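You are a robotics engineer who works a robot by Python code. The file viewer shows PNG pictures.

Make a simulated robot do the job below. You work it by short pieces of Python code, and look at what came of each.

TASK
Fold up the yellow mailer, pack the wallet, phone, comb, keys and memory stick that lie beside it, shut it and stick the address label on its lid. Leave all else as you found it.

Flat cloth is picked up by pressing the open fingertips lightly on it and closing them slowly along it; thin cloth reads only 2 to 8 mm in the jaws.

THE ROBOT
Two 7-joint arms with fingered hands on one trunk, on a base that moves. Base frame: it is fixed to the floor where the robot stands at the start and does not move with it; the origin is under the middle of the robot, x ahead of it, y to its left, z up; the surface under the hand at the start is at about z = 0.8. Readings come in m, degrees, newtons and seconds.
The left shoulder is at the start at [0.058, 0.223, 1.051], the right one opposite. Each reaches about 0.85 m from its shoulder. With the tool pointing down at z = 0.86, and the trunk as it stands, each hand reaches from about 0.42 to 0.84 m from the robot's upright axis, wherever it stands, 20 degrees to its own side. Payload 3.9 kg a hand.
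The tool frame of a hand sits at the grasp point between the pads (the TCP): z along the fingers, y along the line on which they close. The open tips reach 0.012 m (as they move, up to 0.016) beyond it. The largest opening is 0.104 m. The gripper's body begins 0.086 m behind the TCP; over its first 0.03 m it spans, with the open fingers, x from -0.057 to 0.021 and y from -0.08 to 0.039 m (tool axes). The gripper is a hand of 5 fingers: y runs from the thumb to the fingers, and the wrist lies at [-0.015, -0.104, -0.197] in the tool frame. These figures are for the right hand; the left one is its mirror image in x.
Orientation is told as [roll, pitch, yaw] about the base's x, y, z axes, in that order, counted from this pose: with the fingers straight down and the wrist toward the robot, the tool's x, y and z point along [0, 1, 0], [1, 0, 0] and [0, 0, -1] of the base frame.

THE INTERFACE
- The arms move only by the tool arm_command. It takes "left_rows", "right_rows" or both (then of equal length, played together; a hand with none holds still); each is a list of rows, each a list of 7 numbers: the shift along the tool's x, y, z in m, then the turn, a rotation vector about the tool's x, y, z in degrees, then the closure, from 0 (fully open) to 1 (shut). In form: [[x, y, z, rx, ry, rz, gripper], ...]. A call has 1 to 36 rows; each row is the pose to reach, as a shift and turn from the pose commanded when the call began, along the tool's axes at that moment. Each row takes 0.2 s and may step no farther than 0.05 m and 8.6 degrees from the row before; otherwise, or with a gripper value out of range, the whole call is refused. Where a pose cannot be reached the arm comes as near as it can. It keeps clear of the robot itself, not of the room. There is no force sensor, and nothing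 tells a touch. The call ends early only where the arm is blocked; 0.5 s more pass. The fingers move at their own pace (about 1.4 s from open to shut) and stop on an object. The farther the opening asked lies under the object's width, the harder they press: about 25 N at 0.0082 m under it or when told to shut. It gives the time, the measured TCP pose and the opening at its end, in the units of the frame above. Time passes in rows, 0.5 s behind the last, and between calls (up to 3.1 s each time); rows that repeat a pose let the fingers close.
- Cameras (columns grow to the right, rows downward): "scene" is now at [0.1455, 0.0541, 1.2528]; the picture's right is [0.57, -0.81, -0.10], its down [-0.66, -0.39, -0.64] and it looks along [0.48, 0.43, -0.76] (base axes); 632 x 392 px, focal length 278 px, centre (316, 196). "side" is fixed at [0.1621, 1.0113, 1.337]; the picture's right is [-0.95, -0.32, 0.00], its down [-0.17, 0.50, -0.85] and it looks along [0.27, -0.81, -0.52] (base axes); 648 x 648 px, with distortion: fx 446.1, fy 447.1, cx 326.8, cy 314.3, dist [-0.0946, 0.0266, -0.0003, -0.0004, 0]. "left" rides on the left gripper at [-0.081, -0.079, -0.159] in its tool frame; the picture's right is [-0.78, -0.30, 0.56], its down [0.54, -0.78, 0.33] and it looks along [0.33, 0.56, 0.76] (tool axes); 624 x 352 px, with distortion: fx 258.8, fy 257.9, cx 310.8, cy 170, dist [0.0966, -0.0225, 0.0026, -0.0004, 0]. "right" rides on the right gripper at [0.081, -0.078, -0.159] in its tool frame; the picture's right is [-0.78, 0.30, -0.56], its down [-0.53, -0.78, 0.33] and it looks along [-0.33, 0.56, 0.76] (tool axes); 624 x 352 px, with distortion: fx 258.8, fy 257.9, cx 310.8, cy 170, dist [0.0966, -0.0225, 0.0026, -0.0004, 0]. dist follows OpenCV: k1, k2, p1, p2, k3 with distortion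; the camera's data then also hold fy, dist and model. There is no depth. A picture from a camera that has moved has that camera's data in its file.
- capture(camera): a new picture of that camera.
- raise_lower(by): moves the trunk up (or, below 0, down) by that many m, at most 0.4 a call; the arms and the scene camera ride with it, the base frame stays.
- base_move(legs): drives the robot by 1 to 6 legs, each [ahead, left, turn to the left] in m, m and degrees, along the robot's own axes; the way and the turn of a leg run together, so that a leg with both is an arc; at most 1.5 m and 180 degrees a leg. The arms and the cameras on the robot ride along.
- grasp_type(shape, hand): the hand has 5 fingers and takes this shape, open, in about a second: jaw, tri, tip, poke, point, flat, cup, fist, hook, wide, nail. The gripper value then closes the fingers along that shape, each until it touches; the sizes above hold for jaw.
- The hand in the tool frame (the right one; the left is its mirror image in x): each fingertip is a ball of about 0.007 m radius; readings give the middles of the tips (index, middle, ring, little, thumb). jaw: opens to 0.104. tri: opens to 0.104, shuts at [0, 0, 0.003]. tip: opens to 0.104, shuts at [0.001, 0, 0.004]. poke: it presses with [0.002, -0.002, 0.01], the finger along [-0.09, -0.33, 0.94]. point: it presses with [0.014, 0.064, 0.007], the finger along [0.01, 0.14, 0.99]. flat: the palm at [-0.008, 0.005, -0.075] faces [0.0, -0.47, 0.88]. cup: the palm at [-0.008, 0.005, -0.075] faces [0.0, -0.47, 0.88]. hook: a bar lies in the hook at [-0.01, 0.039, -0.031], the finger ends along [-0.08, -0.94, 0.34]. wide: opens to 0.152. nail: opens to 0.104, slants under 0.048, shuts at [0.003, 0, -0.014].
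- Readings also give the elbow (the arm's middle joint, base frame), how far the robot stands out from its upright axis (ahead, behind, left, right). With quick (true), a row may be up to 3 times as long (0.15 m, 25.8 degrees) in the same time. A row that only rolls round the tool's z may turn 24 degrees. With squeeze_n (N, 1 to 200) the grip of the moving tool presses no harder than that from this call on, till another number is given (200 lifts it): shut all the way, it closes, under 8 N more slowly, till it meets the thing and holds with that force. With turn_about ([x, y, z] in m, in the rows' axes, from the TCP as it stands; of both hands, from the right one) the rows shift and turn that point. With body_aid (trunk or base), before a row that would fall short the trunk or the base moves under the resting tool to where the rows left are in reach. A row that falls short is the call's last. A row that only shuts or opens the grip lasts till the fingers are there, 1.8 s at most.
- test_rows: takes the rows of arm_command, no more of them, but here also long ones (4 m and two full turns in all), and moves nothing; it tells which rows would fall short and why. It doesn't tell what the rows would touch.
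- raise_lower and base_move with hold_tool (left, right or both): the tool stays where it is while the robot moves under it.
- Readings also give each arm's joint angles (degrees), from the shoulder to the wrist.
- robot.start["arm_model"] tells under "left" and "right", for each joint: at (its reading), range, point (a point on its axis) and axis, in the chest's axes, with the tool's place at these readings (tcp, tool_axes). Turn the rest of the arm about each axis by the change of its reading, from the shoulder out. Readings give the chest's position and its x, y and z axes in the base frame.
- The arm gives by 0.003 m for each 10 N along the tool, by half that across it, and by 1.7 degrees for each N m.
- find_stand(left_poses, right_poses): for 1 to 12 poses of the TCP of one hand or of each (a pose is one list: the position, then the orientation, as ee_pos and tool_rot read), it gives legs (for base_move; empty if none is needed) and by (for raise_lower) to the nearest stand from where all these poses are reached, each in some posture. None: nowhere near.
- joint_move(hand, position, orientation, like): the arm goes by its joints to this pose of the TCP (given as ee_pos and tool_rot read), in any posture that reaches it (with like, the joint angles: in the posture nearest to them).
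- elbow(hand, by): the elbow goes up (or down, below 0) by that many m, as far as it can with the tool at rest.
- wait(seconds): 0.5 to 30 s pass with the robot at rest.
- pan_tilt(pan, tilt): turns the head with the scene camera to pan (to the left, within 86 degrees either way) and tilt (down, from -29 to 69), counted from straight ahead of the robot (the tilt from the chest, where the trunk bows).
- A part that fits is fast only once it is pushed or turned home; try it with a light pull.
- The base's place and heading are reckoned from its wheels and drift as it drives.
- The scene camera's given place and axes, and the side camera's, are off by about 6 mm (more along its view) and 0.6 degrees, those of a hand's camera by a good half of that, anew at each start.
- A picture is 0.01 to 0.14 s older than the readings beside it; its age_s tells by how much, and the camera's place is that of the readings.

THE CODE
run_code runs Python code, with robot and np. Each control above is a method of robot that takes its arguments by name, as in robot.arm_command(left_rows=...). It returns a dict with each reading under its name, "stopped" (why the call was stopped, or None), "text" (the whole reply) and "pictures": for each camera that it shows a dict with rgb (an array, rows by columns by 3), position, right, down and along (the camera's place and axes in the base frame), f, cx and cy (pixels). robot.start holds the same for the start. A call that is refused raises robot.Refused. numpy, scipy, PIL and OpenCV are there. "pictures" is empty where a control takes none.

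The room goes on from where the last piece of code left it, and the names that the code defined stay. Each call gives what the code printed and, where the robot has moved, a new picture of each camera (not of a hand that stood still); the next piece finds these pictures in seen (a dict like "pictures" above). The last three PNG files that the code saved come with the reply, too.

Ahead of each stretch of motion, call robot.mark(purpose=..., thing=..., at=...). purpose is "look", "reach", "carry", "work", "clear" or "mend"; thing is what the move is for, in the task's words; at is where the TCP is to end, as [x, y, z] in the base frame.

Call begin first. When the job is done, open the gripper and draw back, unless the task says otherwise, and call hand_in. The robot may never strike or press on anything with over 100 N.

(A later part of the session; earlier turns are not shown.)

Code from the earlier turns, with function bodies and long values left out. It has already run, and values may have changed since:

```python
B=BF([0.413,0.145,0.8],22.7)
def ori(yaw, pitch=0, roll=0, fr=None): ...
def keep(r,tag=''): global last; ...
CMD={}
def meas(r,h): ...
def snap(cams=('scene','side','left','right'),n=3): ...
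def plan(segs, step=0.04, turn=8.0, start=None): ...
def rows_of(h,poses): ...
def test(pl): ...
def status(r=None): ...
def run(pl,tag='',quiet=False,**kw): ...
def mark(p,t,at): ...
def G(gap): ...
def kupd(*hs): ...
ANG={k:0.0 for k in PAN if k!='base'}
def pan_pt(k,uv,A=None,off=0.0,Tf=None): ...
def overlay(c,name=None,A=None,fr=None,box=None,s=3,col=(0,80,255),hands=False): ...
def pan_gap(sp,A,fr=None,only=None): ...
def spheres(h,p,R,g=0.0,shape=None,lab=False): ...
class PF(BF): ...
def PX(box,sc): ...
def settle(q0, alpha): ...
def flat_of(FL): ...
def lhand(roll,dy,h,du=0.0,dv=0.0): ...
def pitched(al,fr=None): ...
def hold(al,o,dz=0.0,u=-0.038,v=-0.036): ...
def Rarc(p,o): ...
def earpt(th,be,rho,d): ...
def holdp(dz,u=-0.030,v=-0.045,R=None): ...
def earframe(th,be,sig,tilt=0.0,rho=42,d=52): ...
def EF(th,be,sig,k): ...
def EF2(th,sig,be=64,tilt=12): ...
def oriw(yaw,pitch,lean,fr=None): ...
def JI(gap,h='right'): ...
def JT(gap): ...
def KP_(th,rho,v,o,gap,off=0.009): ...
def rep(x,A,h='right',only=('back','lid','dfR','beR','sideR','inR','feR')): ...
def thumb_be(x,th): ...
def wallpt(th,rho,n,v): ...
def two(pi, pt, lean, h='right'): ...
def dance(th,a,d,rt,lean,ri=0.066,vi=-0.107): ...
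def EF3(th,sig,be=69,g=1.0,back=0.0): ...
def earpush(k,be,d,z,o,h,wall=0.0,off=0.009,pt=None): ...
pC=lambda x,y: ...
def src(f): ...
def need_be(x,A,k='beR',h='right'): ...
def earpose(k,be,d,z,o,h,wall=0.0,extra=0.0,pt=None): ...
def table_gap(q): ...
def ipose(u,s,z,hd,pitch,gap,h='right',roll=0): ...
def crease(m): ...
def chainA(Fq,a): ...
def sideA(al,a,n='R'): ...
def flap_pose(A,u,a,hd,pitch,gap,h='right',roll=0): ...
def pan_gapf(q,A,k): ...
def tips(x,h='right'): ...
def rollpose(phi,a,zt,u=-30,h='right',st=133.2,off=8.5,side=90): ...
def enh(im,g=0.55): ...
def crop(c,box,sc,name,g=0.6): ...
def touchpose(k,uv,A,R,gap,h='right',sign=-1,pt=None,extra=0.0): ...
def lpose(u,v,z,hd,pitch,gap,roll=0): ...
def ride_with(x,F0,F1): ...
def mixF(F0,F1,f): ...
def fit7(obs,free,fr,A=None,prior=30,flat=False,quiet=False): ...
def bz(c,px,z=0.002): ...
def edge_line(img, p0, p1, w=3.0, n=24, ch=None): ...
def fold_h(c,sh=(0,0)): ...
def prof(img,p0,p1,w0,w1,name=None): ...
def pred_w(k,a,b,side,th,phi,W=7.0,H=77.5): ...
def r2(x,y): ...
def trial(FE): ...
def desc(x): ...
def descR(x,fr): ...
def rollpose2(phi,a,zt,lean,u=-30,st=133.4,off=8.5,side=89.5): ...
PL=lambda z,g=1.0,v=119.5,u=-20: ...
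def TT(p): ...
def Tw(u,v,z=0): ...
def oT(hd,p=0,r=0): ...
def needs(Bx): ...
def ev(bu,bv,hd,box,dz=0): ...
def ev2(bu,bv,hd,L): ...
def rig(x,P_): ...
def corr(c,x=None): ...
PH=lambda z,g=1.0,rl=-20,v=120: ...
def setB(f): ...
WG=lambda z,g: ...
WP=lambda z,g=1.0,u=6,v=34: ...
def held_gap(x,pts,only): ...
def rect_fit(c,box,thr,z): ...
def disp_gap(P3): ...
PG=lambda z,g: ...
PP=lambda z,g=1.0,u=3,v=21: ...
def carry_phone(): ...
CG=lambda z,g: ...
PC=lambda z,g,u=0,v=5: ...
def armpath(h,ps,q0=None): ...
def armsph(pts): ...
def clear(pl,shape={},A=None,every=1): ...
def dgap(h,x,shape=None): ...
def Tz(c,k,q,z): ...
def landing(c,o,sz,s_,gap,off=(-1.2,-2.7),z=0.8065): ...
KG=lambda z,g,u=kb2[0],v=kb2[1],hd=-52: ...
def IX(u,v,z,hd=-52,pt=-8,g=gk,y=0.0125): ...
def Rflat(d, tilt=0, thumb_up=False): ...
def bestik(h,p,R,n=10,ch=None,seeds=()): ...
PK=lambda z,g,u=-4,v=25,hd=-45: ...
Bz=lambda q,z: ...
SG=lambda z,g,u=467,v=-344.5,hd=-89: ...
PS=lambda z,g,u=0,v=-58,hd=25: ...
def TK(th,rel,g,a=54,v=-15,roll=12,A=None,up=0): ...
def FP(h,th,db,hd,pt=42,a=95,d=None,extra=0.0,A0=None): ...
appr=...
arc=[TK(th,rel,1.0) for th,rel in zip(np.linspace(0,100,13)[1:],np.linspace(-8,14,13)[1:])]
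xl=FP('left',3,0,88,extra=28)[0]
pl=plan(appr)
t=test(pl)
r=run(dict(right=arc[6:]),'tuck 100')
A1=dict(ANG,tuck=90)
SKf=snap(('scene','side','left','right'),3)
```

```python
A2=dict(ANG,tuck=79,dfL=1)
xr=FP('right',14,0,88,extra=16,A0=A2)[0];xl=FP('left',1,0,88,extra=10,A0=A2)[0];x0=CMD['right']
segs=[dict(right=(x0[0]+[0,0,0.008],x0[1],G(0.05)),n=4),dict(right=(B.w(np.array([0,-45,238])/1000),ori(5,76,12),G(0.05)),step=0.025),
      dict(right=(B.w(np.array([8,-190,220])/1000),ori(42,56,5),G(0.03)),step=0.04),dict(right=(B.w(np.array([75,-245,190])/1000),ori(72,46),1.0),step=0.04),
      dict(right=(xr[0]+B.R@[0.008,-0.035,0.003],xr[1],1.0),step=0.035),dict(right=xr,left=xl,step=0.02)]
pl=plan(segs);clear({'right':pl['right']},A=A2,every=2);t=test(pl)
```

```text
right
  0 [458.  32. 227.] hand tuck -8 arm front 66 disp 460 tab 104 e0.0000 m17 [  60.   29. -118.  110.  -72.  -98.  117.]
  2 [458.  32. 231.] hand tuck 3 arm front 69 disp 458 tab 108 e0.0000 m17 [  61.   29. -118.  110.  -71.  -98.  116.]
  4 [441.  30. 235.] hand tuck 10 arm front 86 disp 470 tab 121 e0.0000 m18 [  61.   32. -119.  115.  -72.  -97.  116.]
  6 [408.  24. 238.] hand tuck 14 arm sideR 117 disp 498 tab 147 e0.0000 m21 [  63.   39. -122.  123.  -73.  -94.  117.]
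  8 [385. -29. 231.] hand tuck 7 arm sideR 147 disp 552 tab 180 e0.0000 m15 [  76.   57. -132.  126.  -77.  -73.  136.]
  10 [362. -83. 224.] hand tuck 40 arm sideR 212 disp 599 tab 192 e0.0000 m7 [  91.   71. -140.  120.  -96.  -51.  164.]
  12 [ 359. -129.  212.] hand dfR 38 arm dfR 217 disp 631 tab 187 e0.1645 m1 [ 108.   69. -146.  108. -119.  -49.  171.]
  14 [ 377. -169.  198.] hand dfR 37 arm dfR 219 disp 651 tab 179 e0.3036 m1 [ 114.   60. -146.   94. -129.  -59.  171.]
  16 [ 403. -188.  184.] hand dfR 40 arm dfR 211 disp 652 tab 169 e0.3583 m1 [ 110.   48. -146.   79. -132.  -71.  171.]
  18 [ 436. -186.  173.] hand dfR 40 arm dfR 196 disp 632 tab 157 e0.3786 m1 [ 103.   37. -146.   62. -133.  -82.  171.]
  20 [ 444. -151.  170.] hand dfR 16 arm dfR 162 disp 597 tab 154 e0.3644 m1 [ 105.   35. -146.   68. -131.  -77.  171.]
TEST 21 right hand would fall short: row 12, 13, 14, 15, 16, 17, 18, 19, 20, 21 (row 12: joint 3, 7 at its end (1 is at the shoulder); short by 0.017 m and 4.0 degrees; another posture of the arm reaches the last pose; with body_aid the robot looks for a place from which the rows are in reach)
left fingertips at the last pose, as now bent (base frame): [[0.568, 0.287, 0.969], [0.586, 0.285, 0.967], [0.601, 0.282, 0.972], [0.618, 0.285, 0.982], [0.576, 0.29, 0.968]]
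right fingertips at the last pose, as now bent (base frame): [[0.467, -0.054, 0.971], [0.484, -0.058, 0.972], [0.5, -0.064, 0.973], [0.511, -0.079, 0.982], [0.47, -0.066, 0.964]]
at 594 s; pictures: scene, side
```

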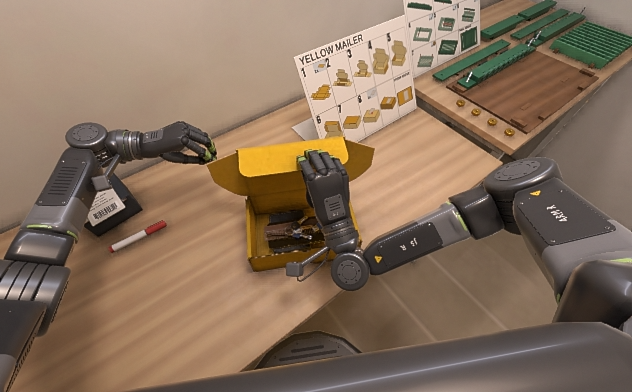

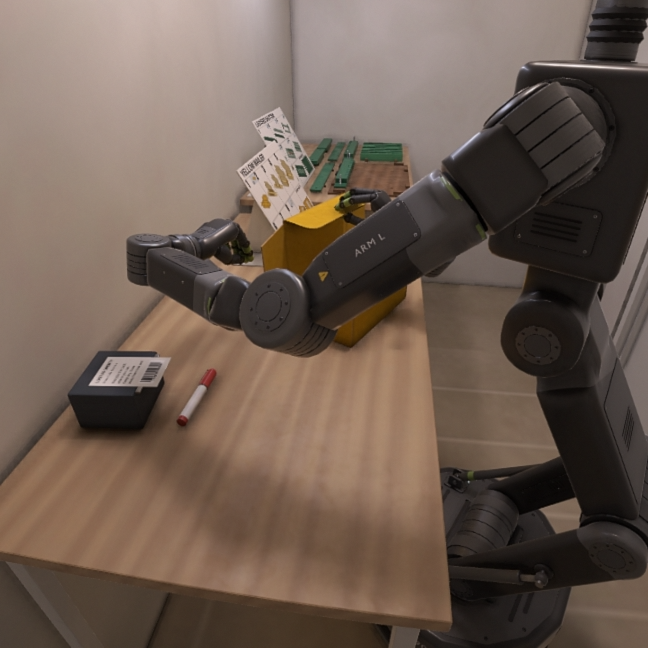

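```python
print(bestik('right',xr[0],xr[1],n=12)[:3])
def pathR(w):
    return [dict(right=(x0[0]+[0,0,0.008],x0[1],G(0.05)),n=4),dict(right=(B.w(np.array([-5,-35,236])/1000),ori(0,70,12),G(0.05)),step=0.025)]+[dict(right=(B.w(np.array(p)/1000),ori(*o),g),step=0.04) for p,o,g in w]+[dict(right=(xr[0]+B.R@[0.008,-0.035,0.003],xr[1],1.0),step=0.035),dict(right=xr,left=xl,step=0.02)]
segs=pathR([((-15,-150,215),(15,25,5),G(0.03)),((30,-225,195),(48,12),0.9),((85,-245,182),(74,26),1.0)])
pl=plan(segs);clear({'right':pl['right']},A=A2,every=2);t=test(pl)
```

```text
(array([ 66.2175,  41.797 , -83.711 ,  48.8396, -15.4813,  80.0397,  72.3565]), np.float64(5.689637751332056e-05), 34.96030088881625)
right
  0 [458.  32. 227.] hand tuck -8 arm front 66 disp 460 tab 104 e0.0000 m17 [  60.   29. -118.  110.  -72.  -98.  117.]
  2 [458.  32. 231.] hand tuck 3 arm front 69 disp 458 tab 108 e0.0000 m17 [  61.   29. -118.  110.  -71.  -98.  116.]
  4 [441.  33. 234.] hand tuck 9 arm front 95 disp 468 tab 127 e0.0000 m17 [  61.   31. -118.  116.  -69.  -98.  114.]
  6 [408.  35. 236.] hand tuck 14 arm front 143 disp 491 tab 166 e0.0000 m17 [  60.   35. -118.  127.  -65.  -98.  109.]
  8 [388.   2. 229.] hand tuck 7 arm sideR 181 disp 526 tab 195 e0.0000 m6 [  68.   48. -119.  138.  -49.  -86.  110.]
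  10 [368. -30. 222.] hand tuck 18 arm tuck 214 disp 555 tab 195 e0.0011 m1 [  79.   60. -120.  143.  -29.  -69.  108.]
  12 [348. -63. 215.] hand tuck 38 arm tuck 220 disp 587 tab 195 e0.0000 m2 [  94.   70. -122.  142.   -1.  -50.   96.]
  14 [350. -98. 207.] hand dfR 43 arm tuck 219 disp 607 tab 190 e0.0000 m12 [ 107.   74. -131.  132.   19.  -26.   72.]
  16 [ 353. -133.  199.] hand dfR 37 arm tuck 236 disp 630 tab 185 e0.0870 m1 [ 129.   66. -146.  121.   75.   -7.   16.]
  18 [ 365. -161.  192.] hand dfR 35 arm dfR 218 disp 643 tab 178 e0.0000 m24 [ 102.   70. -123.  105.  135.  -26.  -57.]
  20 [ 385. -182.  185.] hand dfR 36 arm dfR 219 disp 653 tab 171 e0.0000 m8 [  86.   65. -107.   87.  156.  -44.  -88.]
  22 [ 409. -191.  179.] hand dfR 39 arm dfR 219 disp 650 tab 165 e0.0008 m1 [  75.   55.  -94.   66.  163.  -65. -102.]
  24 [ 436. -186.  173.] hand dfR 40 arm dfR 202 disp 632 tab 157 e0.0002 m1 [  67.   39.  -82.   37.  163.  -89. -109.]
  26 [ 444. -151.  170.] hand dfR 16 arm dfR 176 disp 597 tab 154 e0.0000 m1 [  65.   42.  -82.   49.  163.  -80. -107.]
TEST 27 every row is in reach
left fingertips at the last pose, as now bent (base frame): [[0.568, 0.287, 0.969], [0.586, 0.285, 0.967], [0.601, 0.282, 0.972], [0.618, 0.285, 0.982], [0.576, 0.29, 0.968]]
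right fingertips at the last pose, as now bent (base frame): [[0.467, -0.054, 0.971], [0.484, -0.058, 0.972], [0.5, -0.064, 0.973], [0.511, -0.079, 0.982], [0.47, -0.066, 0.964]]
at 594 s; pictures: scene, side
```

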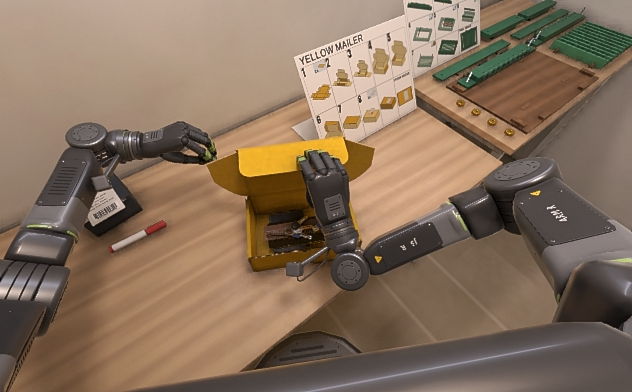

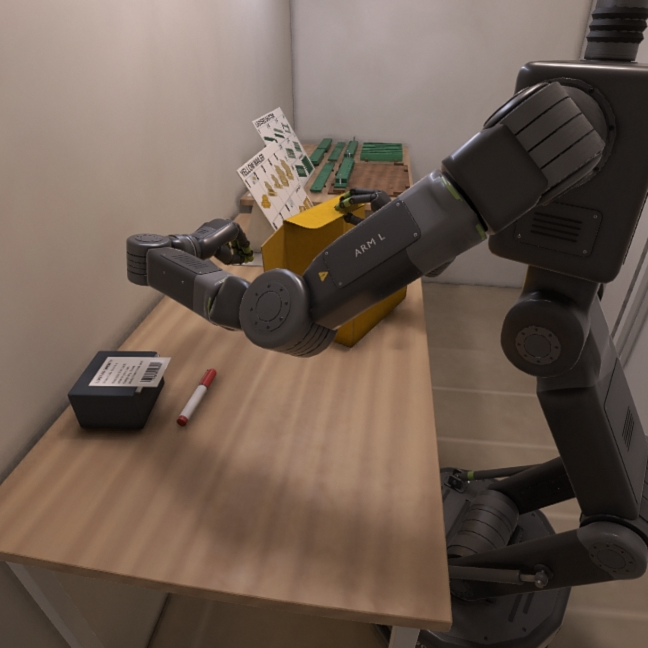

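```python
seq=[(14,3,88),(24,8,87),(36,12,84),(50,14,80),(64,14,76),(78,14,72),(89,14,68),(97,15,65),(97,24,65),(97,34,65),(97,44,65),(97,52,65)]
fold={'left':[],'right':[]};AA=[]
for th,db,hd in seq:
    for h in fold:
        x,A_=FP(h,th,db,hd,A0=dict(A2,dfL=th,dfR=th));fold[h].append(x)
    AA.append(A_)
for h in fold:
    q=np.array(last[h+'_joint angles']) if h=='left' else np.array([66,42,-84,49,-15,80,72.]);q2=np.array([65,42,-82,49,163,-80,-107.])
    ap=armpath(h,fold[h],q);ap2=armpath(h,fold[h],q2) if h=='right' else ap
    for x,A_,a1,a2 in zip(fold[h],AA,ap,ap2): print(h,np.round(B.b(x[0])*1000),rep(x,A_,h,only=('lid','tuck','df'+h[0].upper(),'strip'+h[0].upper())),'m%.0f %.0f e%.3f'%(a1[2],a2[2],a2[1]),a1[0].round())
segs=pathR([((-22,-150,210),(12,22,5),G(0.03)),((30,-228,195),(46,8),0.9),((85,-245,182),(74,24),1.0)]);segs[1]=dict(right=(B.w(np.array([-12,-38,234])/1000),ori(0,70,12),G(0.05)),step=0.028)
pl=plan(segs);print([pan_gap(spheres('right',*x),A2,only=['tuck'])['tuck'][0] for x in pl['right']])
idx=list(range(3,len(pl['right']),1))
t=robot.test_rows(right_rows=rows_of('right',[pl['right'][i] for i in idx]+fold['right'])[:36],left_rows=rows_of('left',[pl['left'][i] for i in idx]+fold['left'])[:36]);print(len(idx)+len(seq),t['text'])
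```

```text
left [ 89. 182. 171.] low 156 thumb | lid 53in tuck 61in dfL 0in stripL 97th m36 36 e0.000 [ 34.  35. -24.  73. 119. -79. -82.]
left [ 69. 178. 170.] low 154 thumb | lid 50fi tuck 58in dfL 0in stripL 93th m40 40 e0.000 [ 29.  37. -23.  80. 120. -75. -80.]
left [ 51. 173. 166.] low 151 thumb | lid 46fi tuck 53in dfL 0in stripL 87th m45 45 e0.000 [ 23.  39. -21.  87. 119. -69. -78.]
left [ 37. 164. 163.] low 148 thumb | lid 42fi tuck 45in dfL 0in stripL 80th m47 47 e0.000 [ 18.  41. -20.  94. 117. -62. -76.]
left [ 28. 153. 162.] low 147 thumb | lid 36fi tuck 35in dfL 0in stripL 74th m44 44 e0.000 [ 14.  41. -19. 100. 115. -56. -73.]
left [ 23. 141. 161.] low 146 thumb | lid 29fi tuck 25in dfL 0in stripL 69th m39 39 e0.000 [ 11.  42. -20. 105. 111. -49. -69.]
left [ 20. 131. 161.] low 145 thumb | lid 23fi tuck 17in dfL 0in stripL 66th m35 35 e0.000 [  9.  42. -21. 109. 106. -42. -65.]
left [ 18. 124. 160.] low 144 thumb | lid 18fi tuck 11in dfL 0in stripL 64th m33 33 e0.000 [  7.  42. -22. 111. 102. -37. -61.]
left [  6. 124. 148.] low 132 thumb | lid 15fi tuck 11in dfL 0in stripL 52th m32 32 e0.000 [  4.  42. -21. 112. 103. -37. -63.]
left [ -5. 124. 132.] low 117 thumb | lid 13fi tuck 12in dfL 0in stripL 37th m32 32 e0.000 [  1.  42. -21. 112. 104. -36. -67.]
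left [-13. 124. 115.] low 100 thumb | lid 11fi tuck 13in dfL 0in stripL 20th m33 33 e0.000 [ -1.  40. -20. 111. 105. -36. -71.]
left [-18. 125. 100.] low 85 thumb | lid 9fi tuck 16in dfL 0in stripL 6th m35 35 e0.000 [ -3.  39. -20. 109. 106. -37. -75.]
right [  89. -182.  171.] low 156 thumb | lid 53in tuck 61in dfR 0in stripR 97th m40 1 e0.000 [ 65.  47. -84.  59. -15.  75.  73.]
right [  69. -178.  170.] low 154 thumb | lid 50fi tuck 58in dfR 0in stripR 93th m45 1 e0.000 [ 64.  51. -84.  67. -15.  70.  73.]
right [  51. -173.  166.] low 151 thumb | lid 46fi tuck 53in dfR 0in stripR 87th m52 1 e0.000 [ 61.  56. -84.  75. -14.  63.  72.]
right [  37. -164.  163.] low 148 thumb | lid 42fi tuck 45in dfR 0in stripR 80th m60 1 e0.000 [ 59.  60. -83.  84. -12.  55.  71.]
right [  28. -153.  162.] low 147 thumb | lid 36fi tuck 35in dfR 0in stripR 74th m54 1 e0.000 [ 56.  62. -82.  90. -11.  47.  70.]
right [  23. -141.  161.] low 146 thumb | lid 29fi tuck 25in dfR 0in stripR 69th m48 1 e0.000 [ 54.  64. -82.  96.  -9.  40.  69.]
right [  20. -131.  161.] low 145 thumb | lid 23fi tuck 17in dfR 0in stripR 66th m44 1 e0.000 [ 52.  65. -80. 100.  -8.  32.  67.]
right [  18. -124.  160.] low 144 thumb | lid 18fi tuck 11in dfR 0in stripR 64th m40 1 e0.000 [ 50.  65. -79. 104.  -6.  27.  65.]
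right [   6. -124.  148.] low 132 thumb | lid 15fi tuck 11in dfR 0in stripR 52th m40 1 e0.000 [ 46.  66. -78. 104.  -4.  27.  62.]
right [  -5. -124.  132.] low 117 thumb | lid 13fi tuck 12in dfR 0in stripR 37th m40 1 e0.000 [ 43.  66. -77. 104.  -3.  27.  58.]
right [ -13. -124.  115.] low 100 thumb | lid 11fi tuck 13in dfR 0in stripR 20th m41 1 e0.000 [ 39.  65. -76. 103.  -2.  28.  55.]
right [ -18. -125.  100.] low 85 thumb | lid 9fi tuck 16in dfR 0in stripR 6th m42 1 e0.000 [ 37.  64. -75. 102.  -1.  29.  52.]
[-8, -5, 3, 11, 7, 7, 19, 15, 14, 15, 21, 27, 34, 42, 45, 52, 60, 70, 83, 87, 92, 97, 102, 108, 105, 102, 100, 83, 65]
38 right hand would fall short: row 9, 10, 11 (row 9: joint 4 at its end (1 is at the shoulder); short by 0.013 m and 6.0 degrees; another posture of the arm reaches the last pose; with body_aid the robot looks for a place from which the rows are in reach)
left fingertips at the last pose, as now bent (base frame): [[0.434, 0.26, 0.932], [0.452, 0.266, 0.93], [0.466, 0.268, 0.935], [0.481, 0.277, 0.945], [0.44, 0.266, 0.931]]
right fingertips at the last pose, as now bent (base frame): [[0.375, 0.037, 0.933], [0.389, 0.027, 0.934], [0.401, 0.015, 0.935], [0.405, -0.003, 0.944], [0.373, 0.025, 0.926]]
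at 594 s; pictures: scene, side
```

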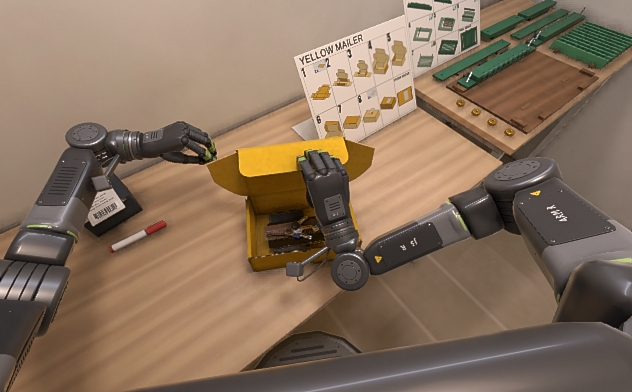

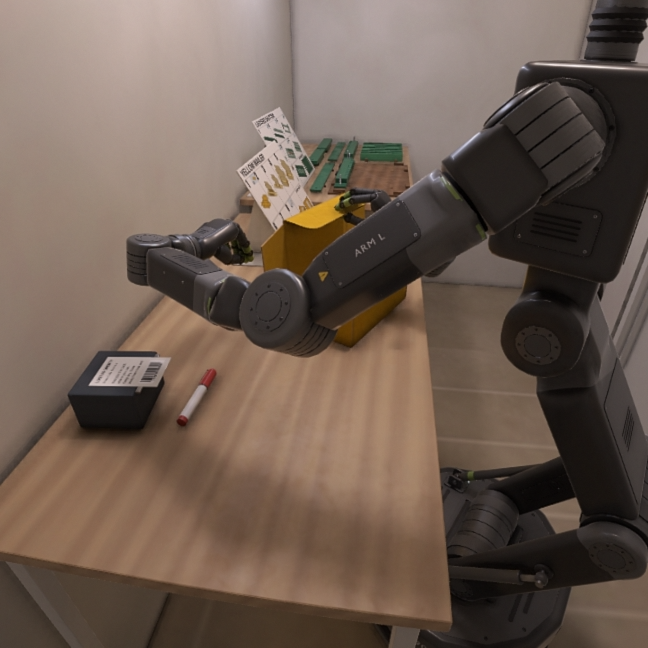

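```python
xr=FP('right',14,0,88,a=102,extra=14,A0=A2)[0];xl=FP('left',1,0,88,a=102,extra=10,A0=A2)[0]
segs=pathR([((-13,-155,213),(16,26,5),G(0.03)),((30,-228,195),(48,14),0.9),((85,-245,186),(74,28),1.0)])
pl=plan(segs);t=test(pl)
if 'short' not in t['text']:
    mark('clear','mailer tuck flap',pl['right'][6][0])
    r=run({'right':pl['right'][:7]},'tuck release',quiet=True,squeeze_n=200)
    mark('reach','mailer dust flaps',xr[0])
    pl2={h:pl[h][7:] for h in pl};t=test(pl2)
    if 'short' not in t['text']:
        r=run(pl2,'to flaps');kupd('left','right');print(r['left_fingertips'],r['right_fingertips'])
    SKf=snap(('scene','side','left','right'),3);overlay(SKf['left'],'a.png',A=A2,s=2);overlay(SKf['scene'],'b.png',A=A2,box=(185,95,415,285),s=5);overlay(SKf['right'],'c.png',A=A2,s=2)
```

```text
TEST 27 every row is in reach
left fingertips at the last pose, as now bent (base frame): [[0.568, 0.287, 0.976], [0.586, 0.286, 0.975], [0.601, 0.282, 0.979], [0.618, 0.285, 0.989], [0.576, 0.29, 0.975]]
right fingertips at the last pose, as now bent (base frame): [[0.465, -0.052, 0.978], [0.482, -0.057, 0.979], [0.498, -0.063, 0.98], [0.509, -0.078, 0.989], [0.468, -0.065, 0.971]]
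TEST 20 every row is in reach
left fingertips at the last pose, as now bent (base frame): [[0.568, 0.287, 0.976], [0.586, 0.286, 0.975], [0.601, 0.282, 0.979], [0.618, 0.285, 0.989], [0.576, 0.29, 0.975]]
right fingertips at the last pose, as now bent (base frame): [[0.471, -0.035, 0.995], [0.487, -0.038, 0.996], [0.503, -0.046, 0.999], [0.514, -0.057, 1.009], [0.462, -0.083, 0.952]]
t 601.5 rows 20
  left box [119.7 181.9 177. ] err mm [-0.  -0.8  0.9] rot err 0.4 gap 0.0000 q [39.4, 32.6, -25.1, 65.2, 118.3, -80.8, -83.1]
  right box [ 111.1 -187.2  177.5] err mm [ 2.3 -2.   0.5] rot err 0.2 gap 0.0000 q [60.7, 42.1, -69.2, 51.1, 153.5, -81.1, -102.0]
[[-0.0055, 0.0042, 0.0039], [0.0118, 0.0009, 0.0027], [0.0272, 0.0037, -0.0003], [0.0437, 0.006, -0.0113], [0.001, 0.0007, 0.0004]] [[0.0045, 0.0048, 0.0034], [-0.0108, 0.0036, 0.0025], [-0.0272, 0.0039, 0.0005], [-0.0426, 0.0053, -0.0117], [-0.0019, 0.0015, 0.0008]]
at 601 s; pictures: scene, right, left, side, a.png, b.png, c.png
```

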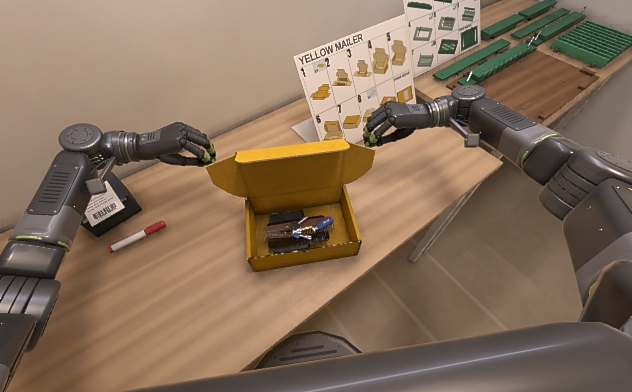

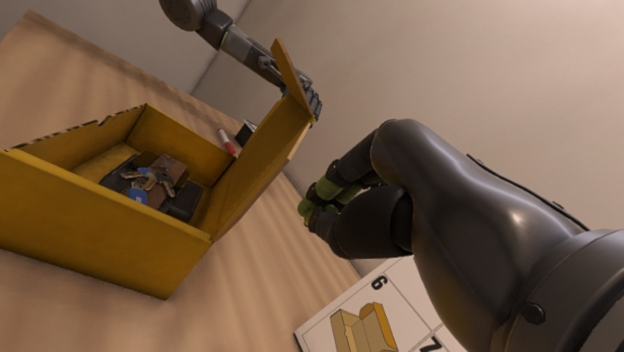

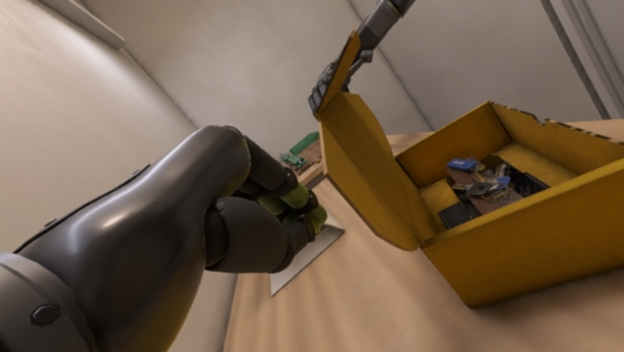

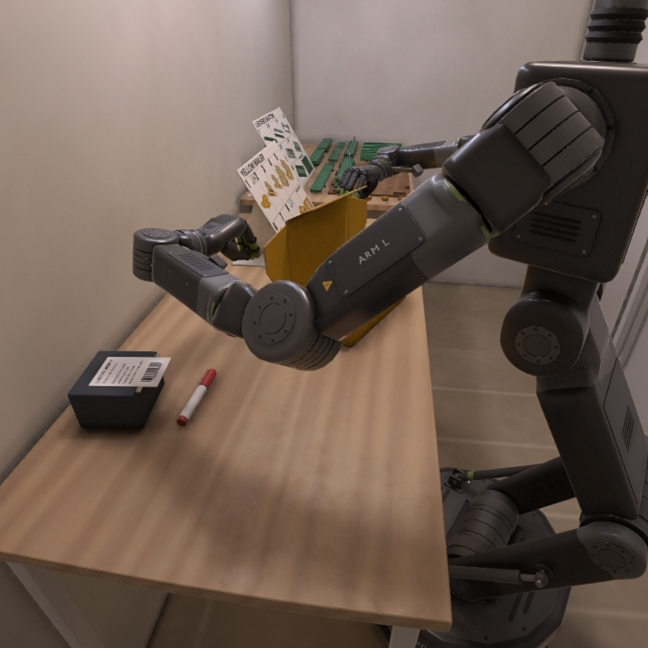

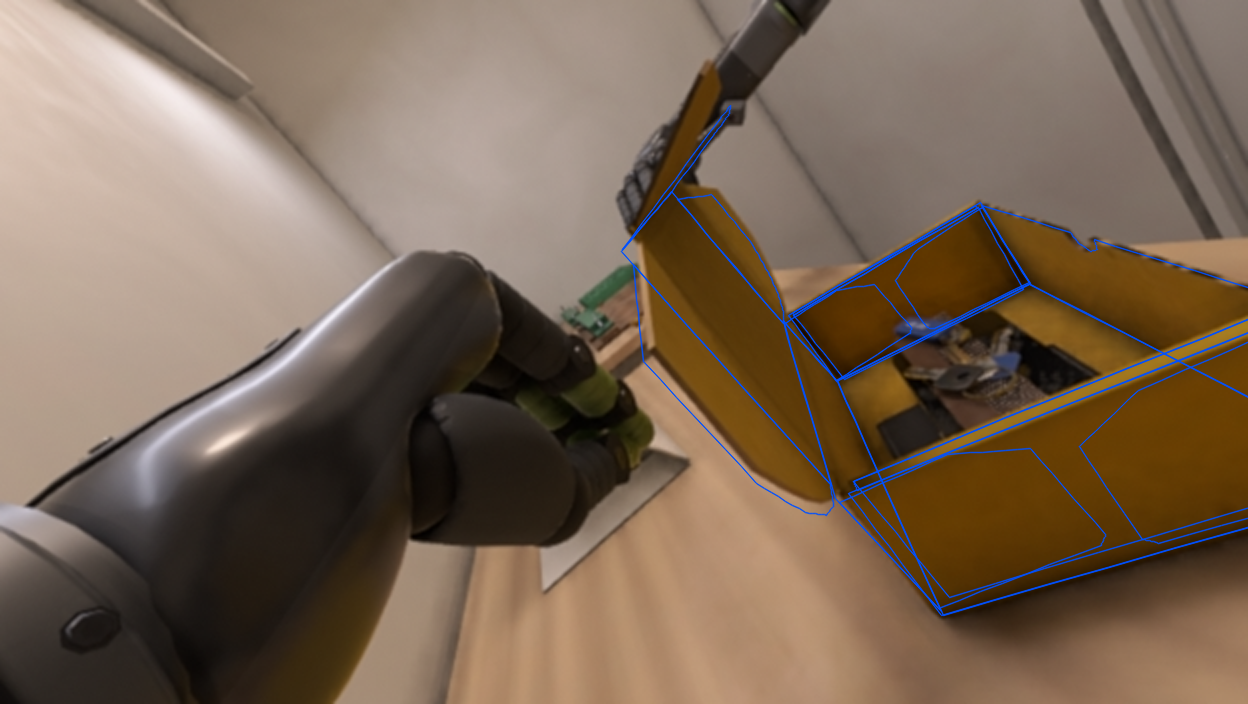

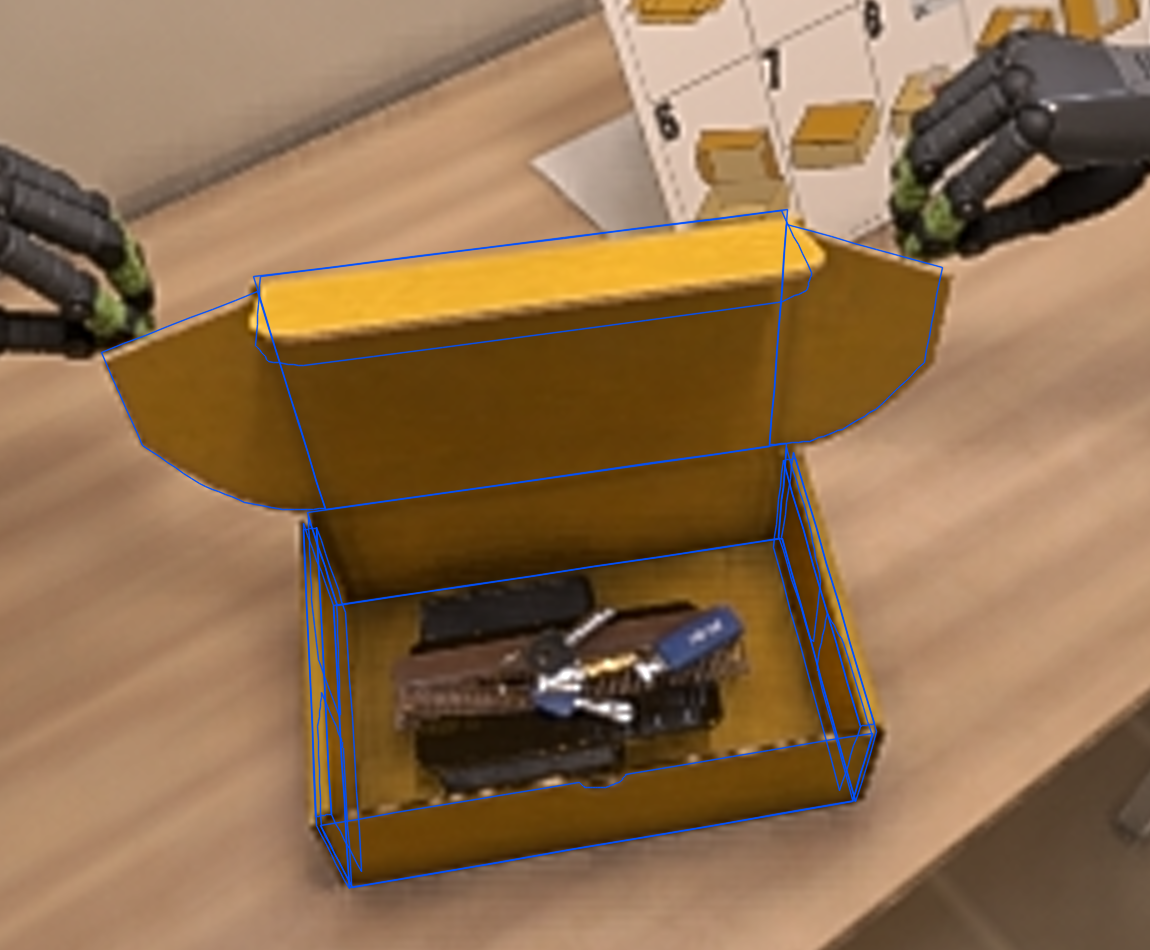

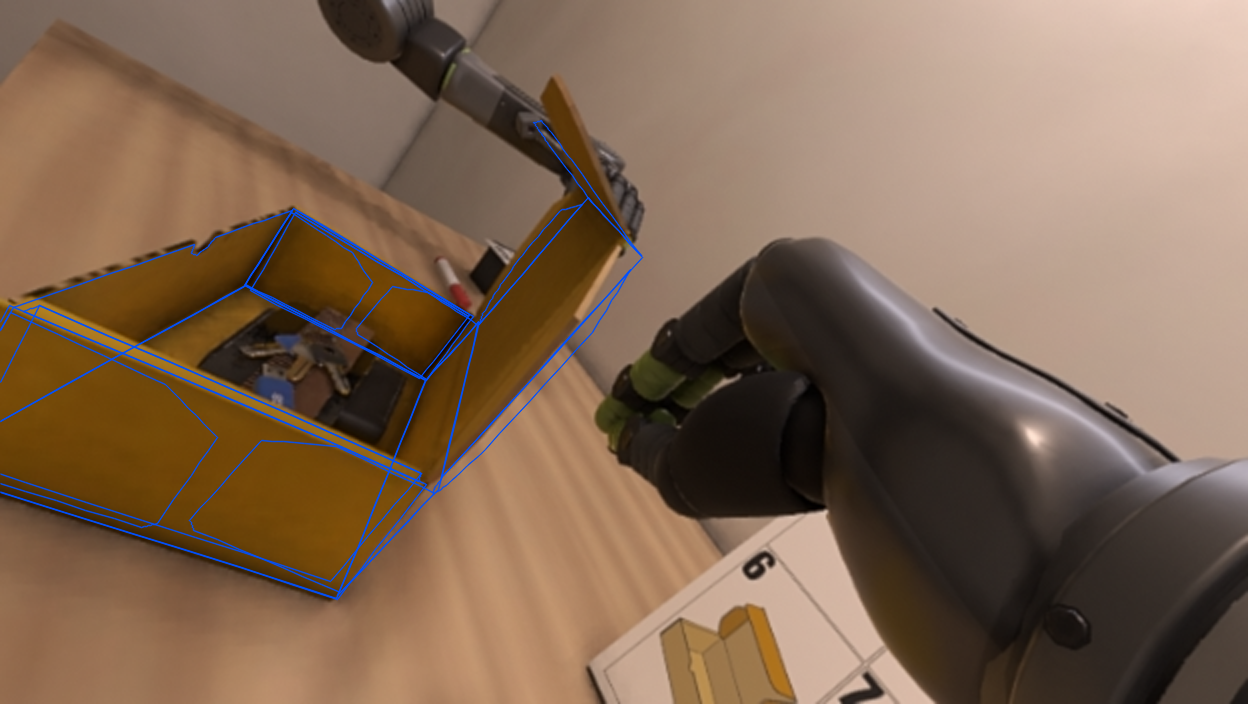

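```python
s5_=PX((185,95),5);h2=PX((0,0),2);cS,cL,cR=SKf['scene'],SKf['left'],SKf['right']
obs=[(cS,'tuck',(309,111),s5_(258,283)),(cS,'tuck',(309,-111),s5_(790,218)),(cS,'tuck',(378,99),s5_(262,333)),(cS,'tuck',(378,-99),s5_(818,268)),
(cS,'dfL',(280,183),s5_(105,352)),(cS,'dfR',(280,-183),s5_(950,275)),(cS,'dfR',(221,-183),s5_(928,362)),
(cL,'tuck',(378,99),h2(708,63)),(cL,'lid',(309,113),h2(632,237)),(cL,'dfL',(280,183),h2(648,347)),(cL,'dfL',(221,183),h2(752,468)),
(cR,'tuck',(378,-99),h2(555,77)),(cR,'lid',(309,-113),h2(630,246)),(cR,'dfR',(280,-183),h2(578,320)),
(cS,'front',(-156,122),s5_(316,826)),(cS,'front',(-156,-122),s5_(880,733)),(cS,'front',(-79,122),s5_(350,886)),(cL,'back',(79,122),h2(942,613)),(cR,'back',(79,-122),h2(338,600)),(cL,'front',(-156,-122),h2(981,203)),(cR,'front',(-156,122),h2(293,209)),(cL,'back',(157,122),h2(838,497)),(cR,'back',(157,-122),h2(428,487))]
f_,A_=fit7(obs,['back','lid','tuck','dfL','dfR','front'],PF(B.c,B.R),A=A2,flat=True);print(np.round(B.b(f_.c)*1000,1))
```

```text
T [427.8713  64.0043   1.1918] rpy [  0.2  -0.1 -15.3] {'back': '87.2±1.2', 'lid': '0.8±1.6', 'tuck': '62.6±1.6', 'dfL': '-2.6±1.1', 'dfR': '11.8±1.2', 'front': '89.7±1.0'} res [1.  1.1 2.6 2.6 0.6 0.3 1.2 2.4 1.7 0.8 3.9 4.  2.3 1.  1.  1.5 0.5 2.7 2.7 0.2 0.2 3.  2.1]
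[ 0.2 -0.4  1.2]
at 601 s; pictures: none, as the robot has not moved
```

```python
A2=dict(ANG,back=86.5,lid=1.0,tuck=62.5,dfL=-2,dfR=12,front=90);ANG.update(A2)
seq=[(5,1,88),(14,3,88),(24,7,87),(36,11,84),(50,12,80),(64,12,76),(78,12,72),(89,12,68),(97,13,65),(97,22,65),(97,32,65),(97,42,65),(97,51,65)]
fold={'left':[],'right':[]};AA=[]
for th,db,hd in seq:
    for h in fold:
        t_=max(th,12) if h=='right' else th
        x,A_=FP(h,t_,db,hd,a=102,extra=(4 if (h=='right' and th<12) else 0),A0=dict(A2,dfL=th,dfR=t_));fold[h].append(x)
    AA.append(A_)
t=test(fold)
if 'short' not in t['text']:
    mark('work','mailer dust flaps',fold['left'][-1][0])
    r=run({h:fold[h][:5] for h in fold},'flaps 50')
    SKf=snap(('scene','side','left','right'),3);A_=AA[4];overlay(SKf['left'],'a.png',A=A_,s=2);overlay(SKf['scene'],'b.png',A=A_,box=(185,95,415,285),s=5);overlay(SKf['right'],'c.png',A=A_,s=2)
```

```text
TEST 13 every row is in reach
left fingertips at the last pose, as now bent (base frame): [[0.415, 0.267, 0.903], [0.432, 0.273, 0.901], [0.446, 0.276, 0.905], [0.461, 0.284, 0.916], [0.421, 0.273, 0.902]]
right fingertips at the last pose, as now bent (base frame): [[0.354, 0.041, 0.903], [0.365, 0.029, 0.903], [0.376, 0.017, 0.905], [0.384, 0.003, 0.916], [0.356, 0.032, 0.903]]
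t 603.5 rows 5
  left box [ 32.3 163.3 167.4] err mm [-1.2 -1.  -3. ] rot err 0.3 gap 0.0000 q [17.0, 41.2, -18.6, 96.4, 116.8, -62.4, -73.7]
  right box [  32.5 -163.8  170.9] err mm [-1.   0.6  0.5] rot err 0.4 gap 0.0000 q [37.3, 55.6, -49.2, 85.6, 145.2, -60.4, -93.0]
at 604 s; pictures: scene, right, left, side, a.png, b.png, c.png
```

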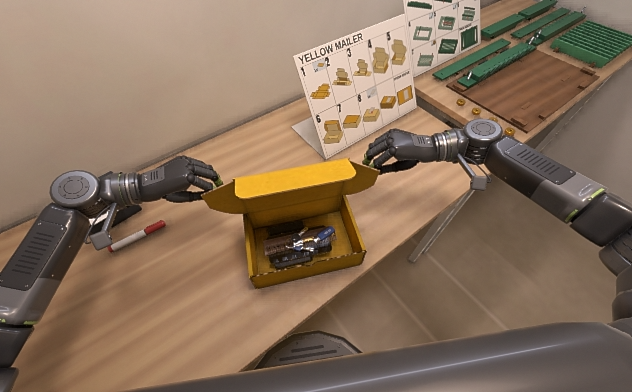

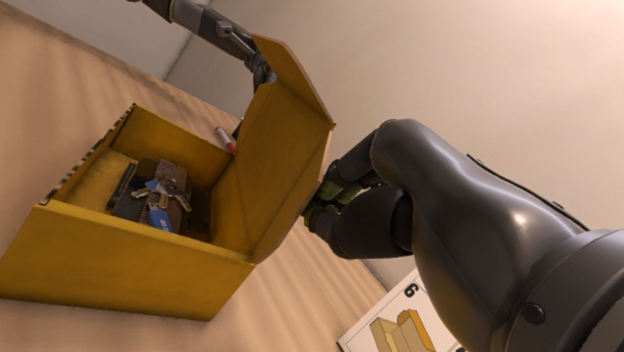

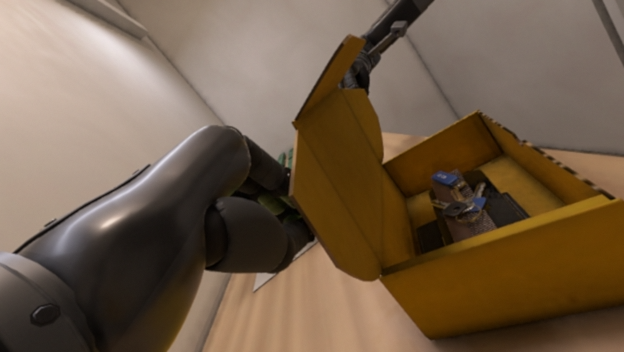

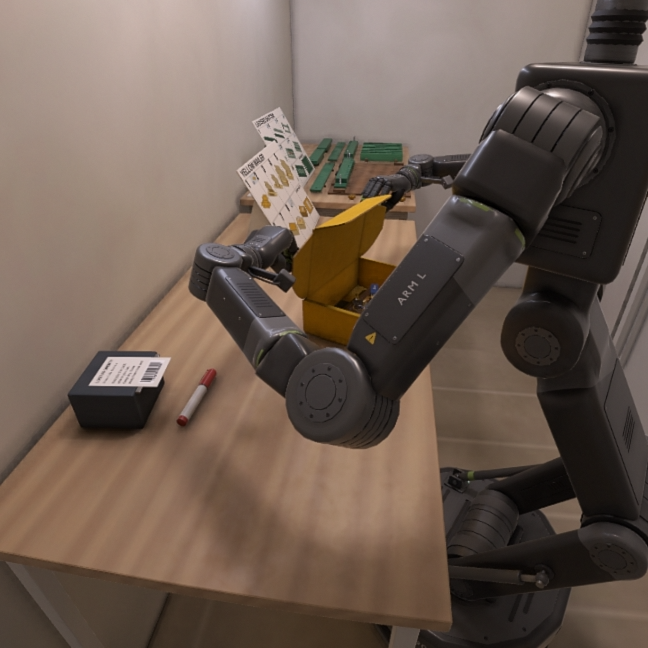

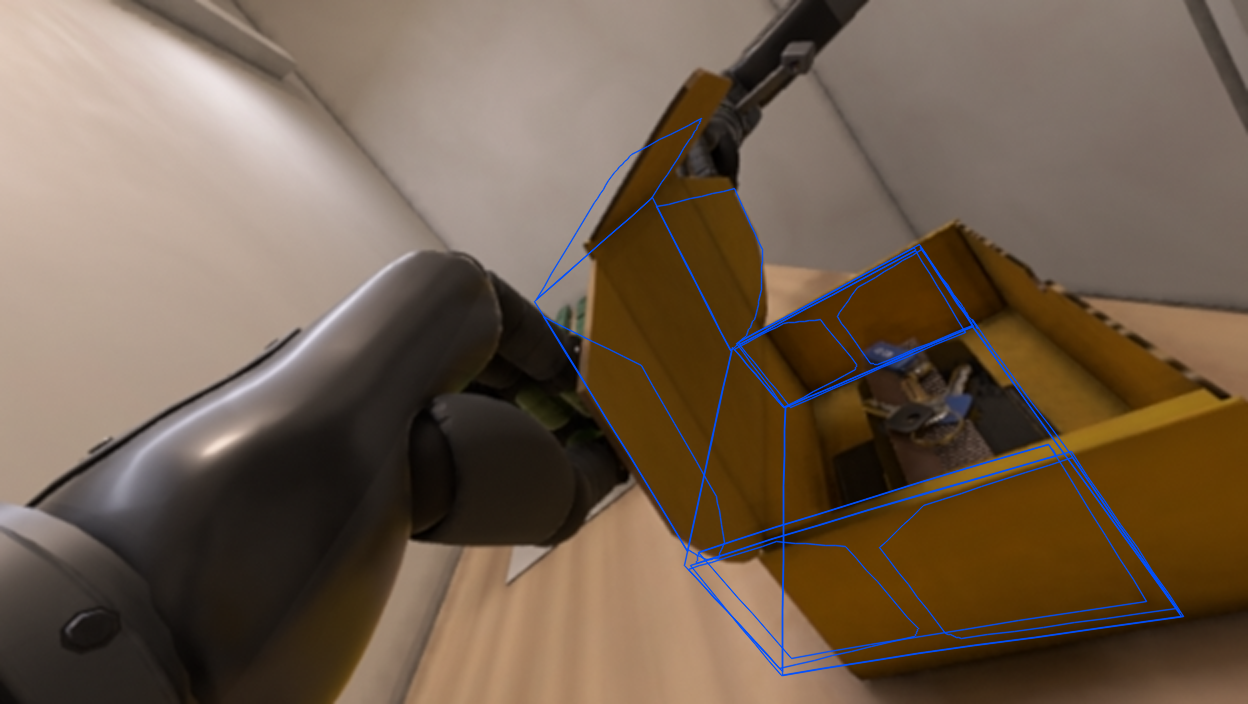

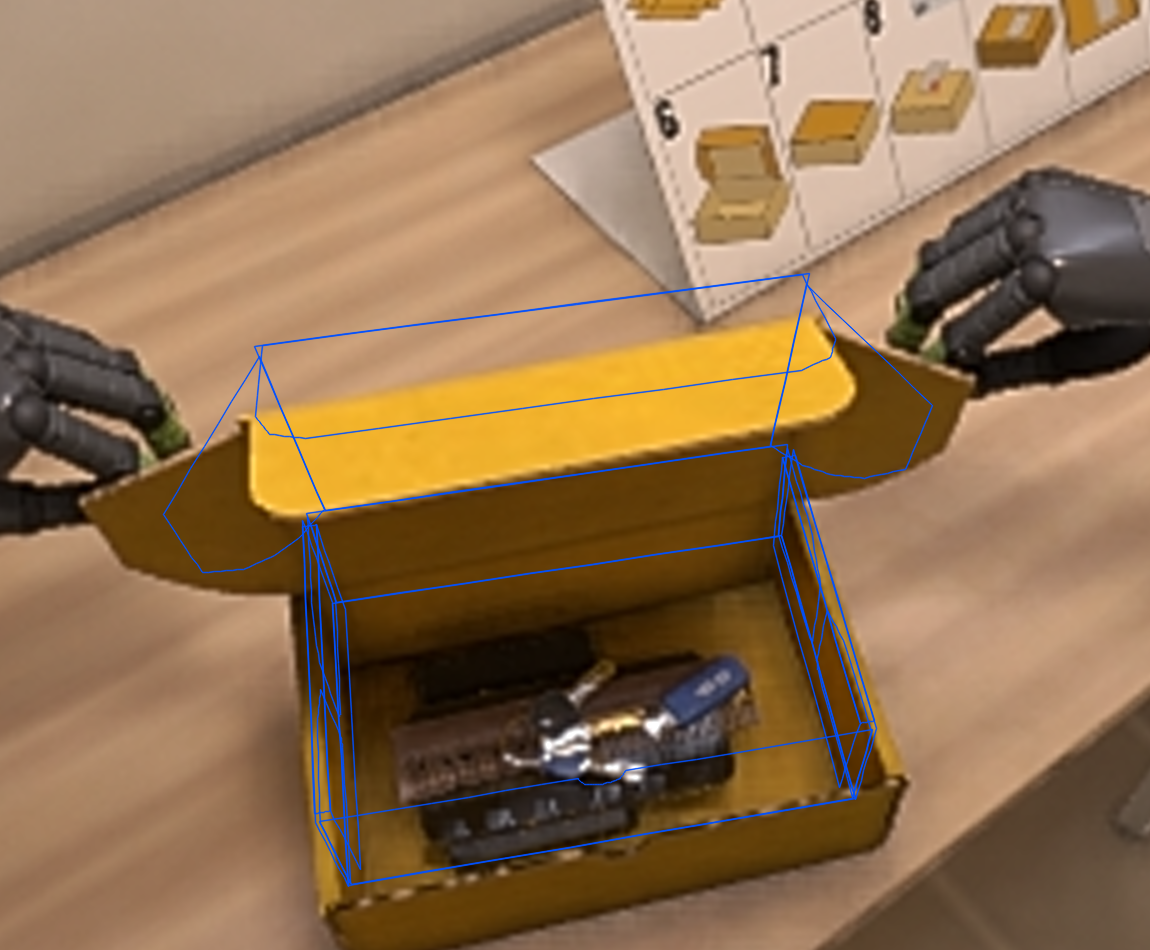

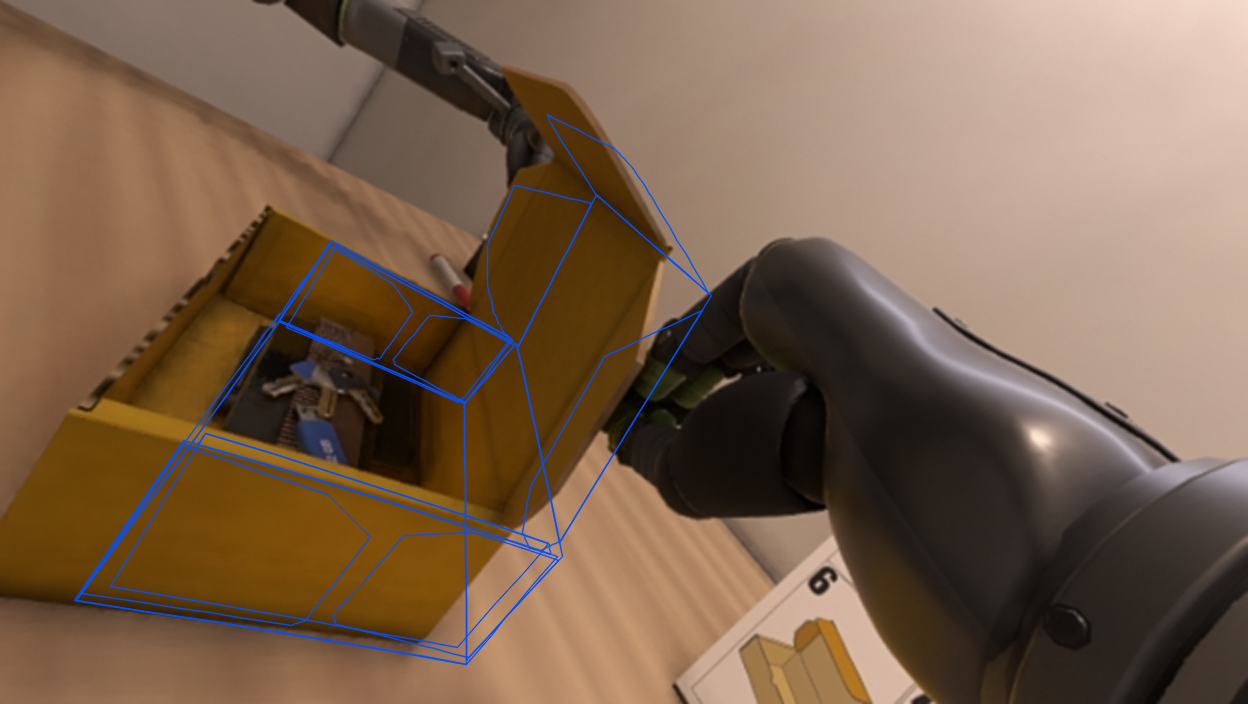

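```python
cS,cL,cR=SKf['scene'],SKf['left'],SKf['right']
obs=[(cS,'lid',(309,113),s5_(240,419)),(cS,'lid',(309,-113),s5_(820,317)),(cS,'tuck',(378,99),s5_(266,508)),(cS,'tuck',(378,-99),s5_(848,408)),
(cS,'dfL',(280,183),s5_(80,503)),(cS,'dfL',(221,183),s5_(125,566)),(cS,'dfR',(280,-183),s5_(976,381)),(cS,'dfR',(221,-183),s5_(943,452)),
(cL,'tuck',(378,99),h2(695,72)),(cL,'lid',(309,113),h2(587,244)),(cL,'dfL',(280,183),h2(581,388)),(cL,'dfL',(221,183),h2(675,535)),
(cR,'tuck',(378,-99),h2(562,82)),(cR,'lid',(309,-113),h2(670,249)),(cR,'dfR',(280,-183),h2(641,363)),
(cS,'front',(-156,122),s5_(326,910)),(cS,'front',(-156,-122),s5_(906,779)),(cS,'front',(-79,-122),s5_(884,846)),(cL,'back',(79,122),h2(862,680)),(cR,'back',(79,-122),h2(421,642)),(cL,'front',(-156,-122),h2(957,221)),(cR,'front',(-156,122),h2(268,207)),(cL,'back',(157,122),h2(760,551)),(cR,'back',(157,-122),h2(512,530))]
f_,A_=fit7(obs,['back','lid','tuck','dfL','dfR','front'],PF(B.c+B.R@[-0.033,0,0],B.R),A=dict(A2,lid=12,dfL=10,dfR=18),flat=True);print(np.round(B.b(f_.c)*1000,1))
setB(f_);ANG.update(A_)
for h in CMD:
    p,R=meas(last,h);print(h,np.round(B.b(p)*1000),rep((p,R,1.0),ANG,h,only=('lid','df'+h[0].upper())),np.round(pan_pt('df'+h[0].upper(),[259,183*(1 if h=='left' else -1)])*1000))
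crop(cL,(230,110,400,300),5,'a.png',0.5);crop(cR,(230,110,400,300),5,'b.png',0.5)
```

```text
T [396.7766  80.207    2.9229] rpy [ -0.1  -0.  -11.8] {'back': '89.5±1.0', 'lid': '8.8±1.2', 'tuck': '60.5±0.9', 'dfL': '1.4±0.7', 'dfR': '20.5±0.8', 'front': '90.6±1.0'} res [1.1 0.7 2.9 1.6 0.8 0.8 0.2 0.4 0.5 3.5 0.2 1.  7.6 1.4 0.4 1.5 1.8 1.9 8.3 2.7 0.1 0.5 4.2 2.6]
[-34.9   0.2   2.9]
left [ 76. 159. 167.] low 152 thumb | lid 30in dfL -3in [ 63. 183. 179.]
right [  58. -168.  171.] low 156 thumb | lid 40in dfR -3in [  41. -179.  176.]
at 604 s; pictures: a.png, b.png
```

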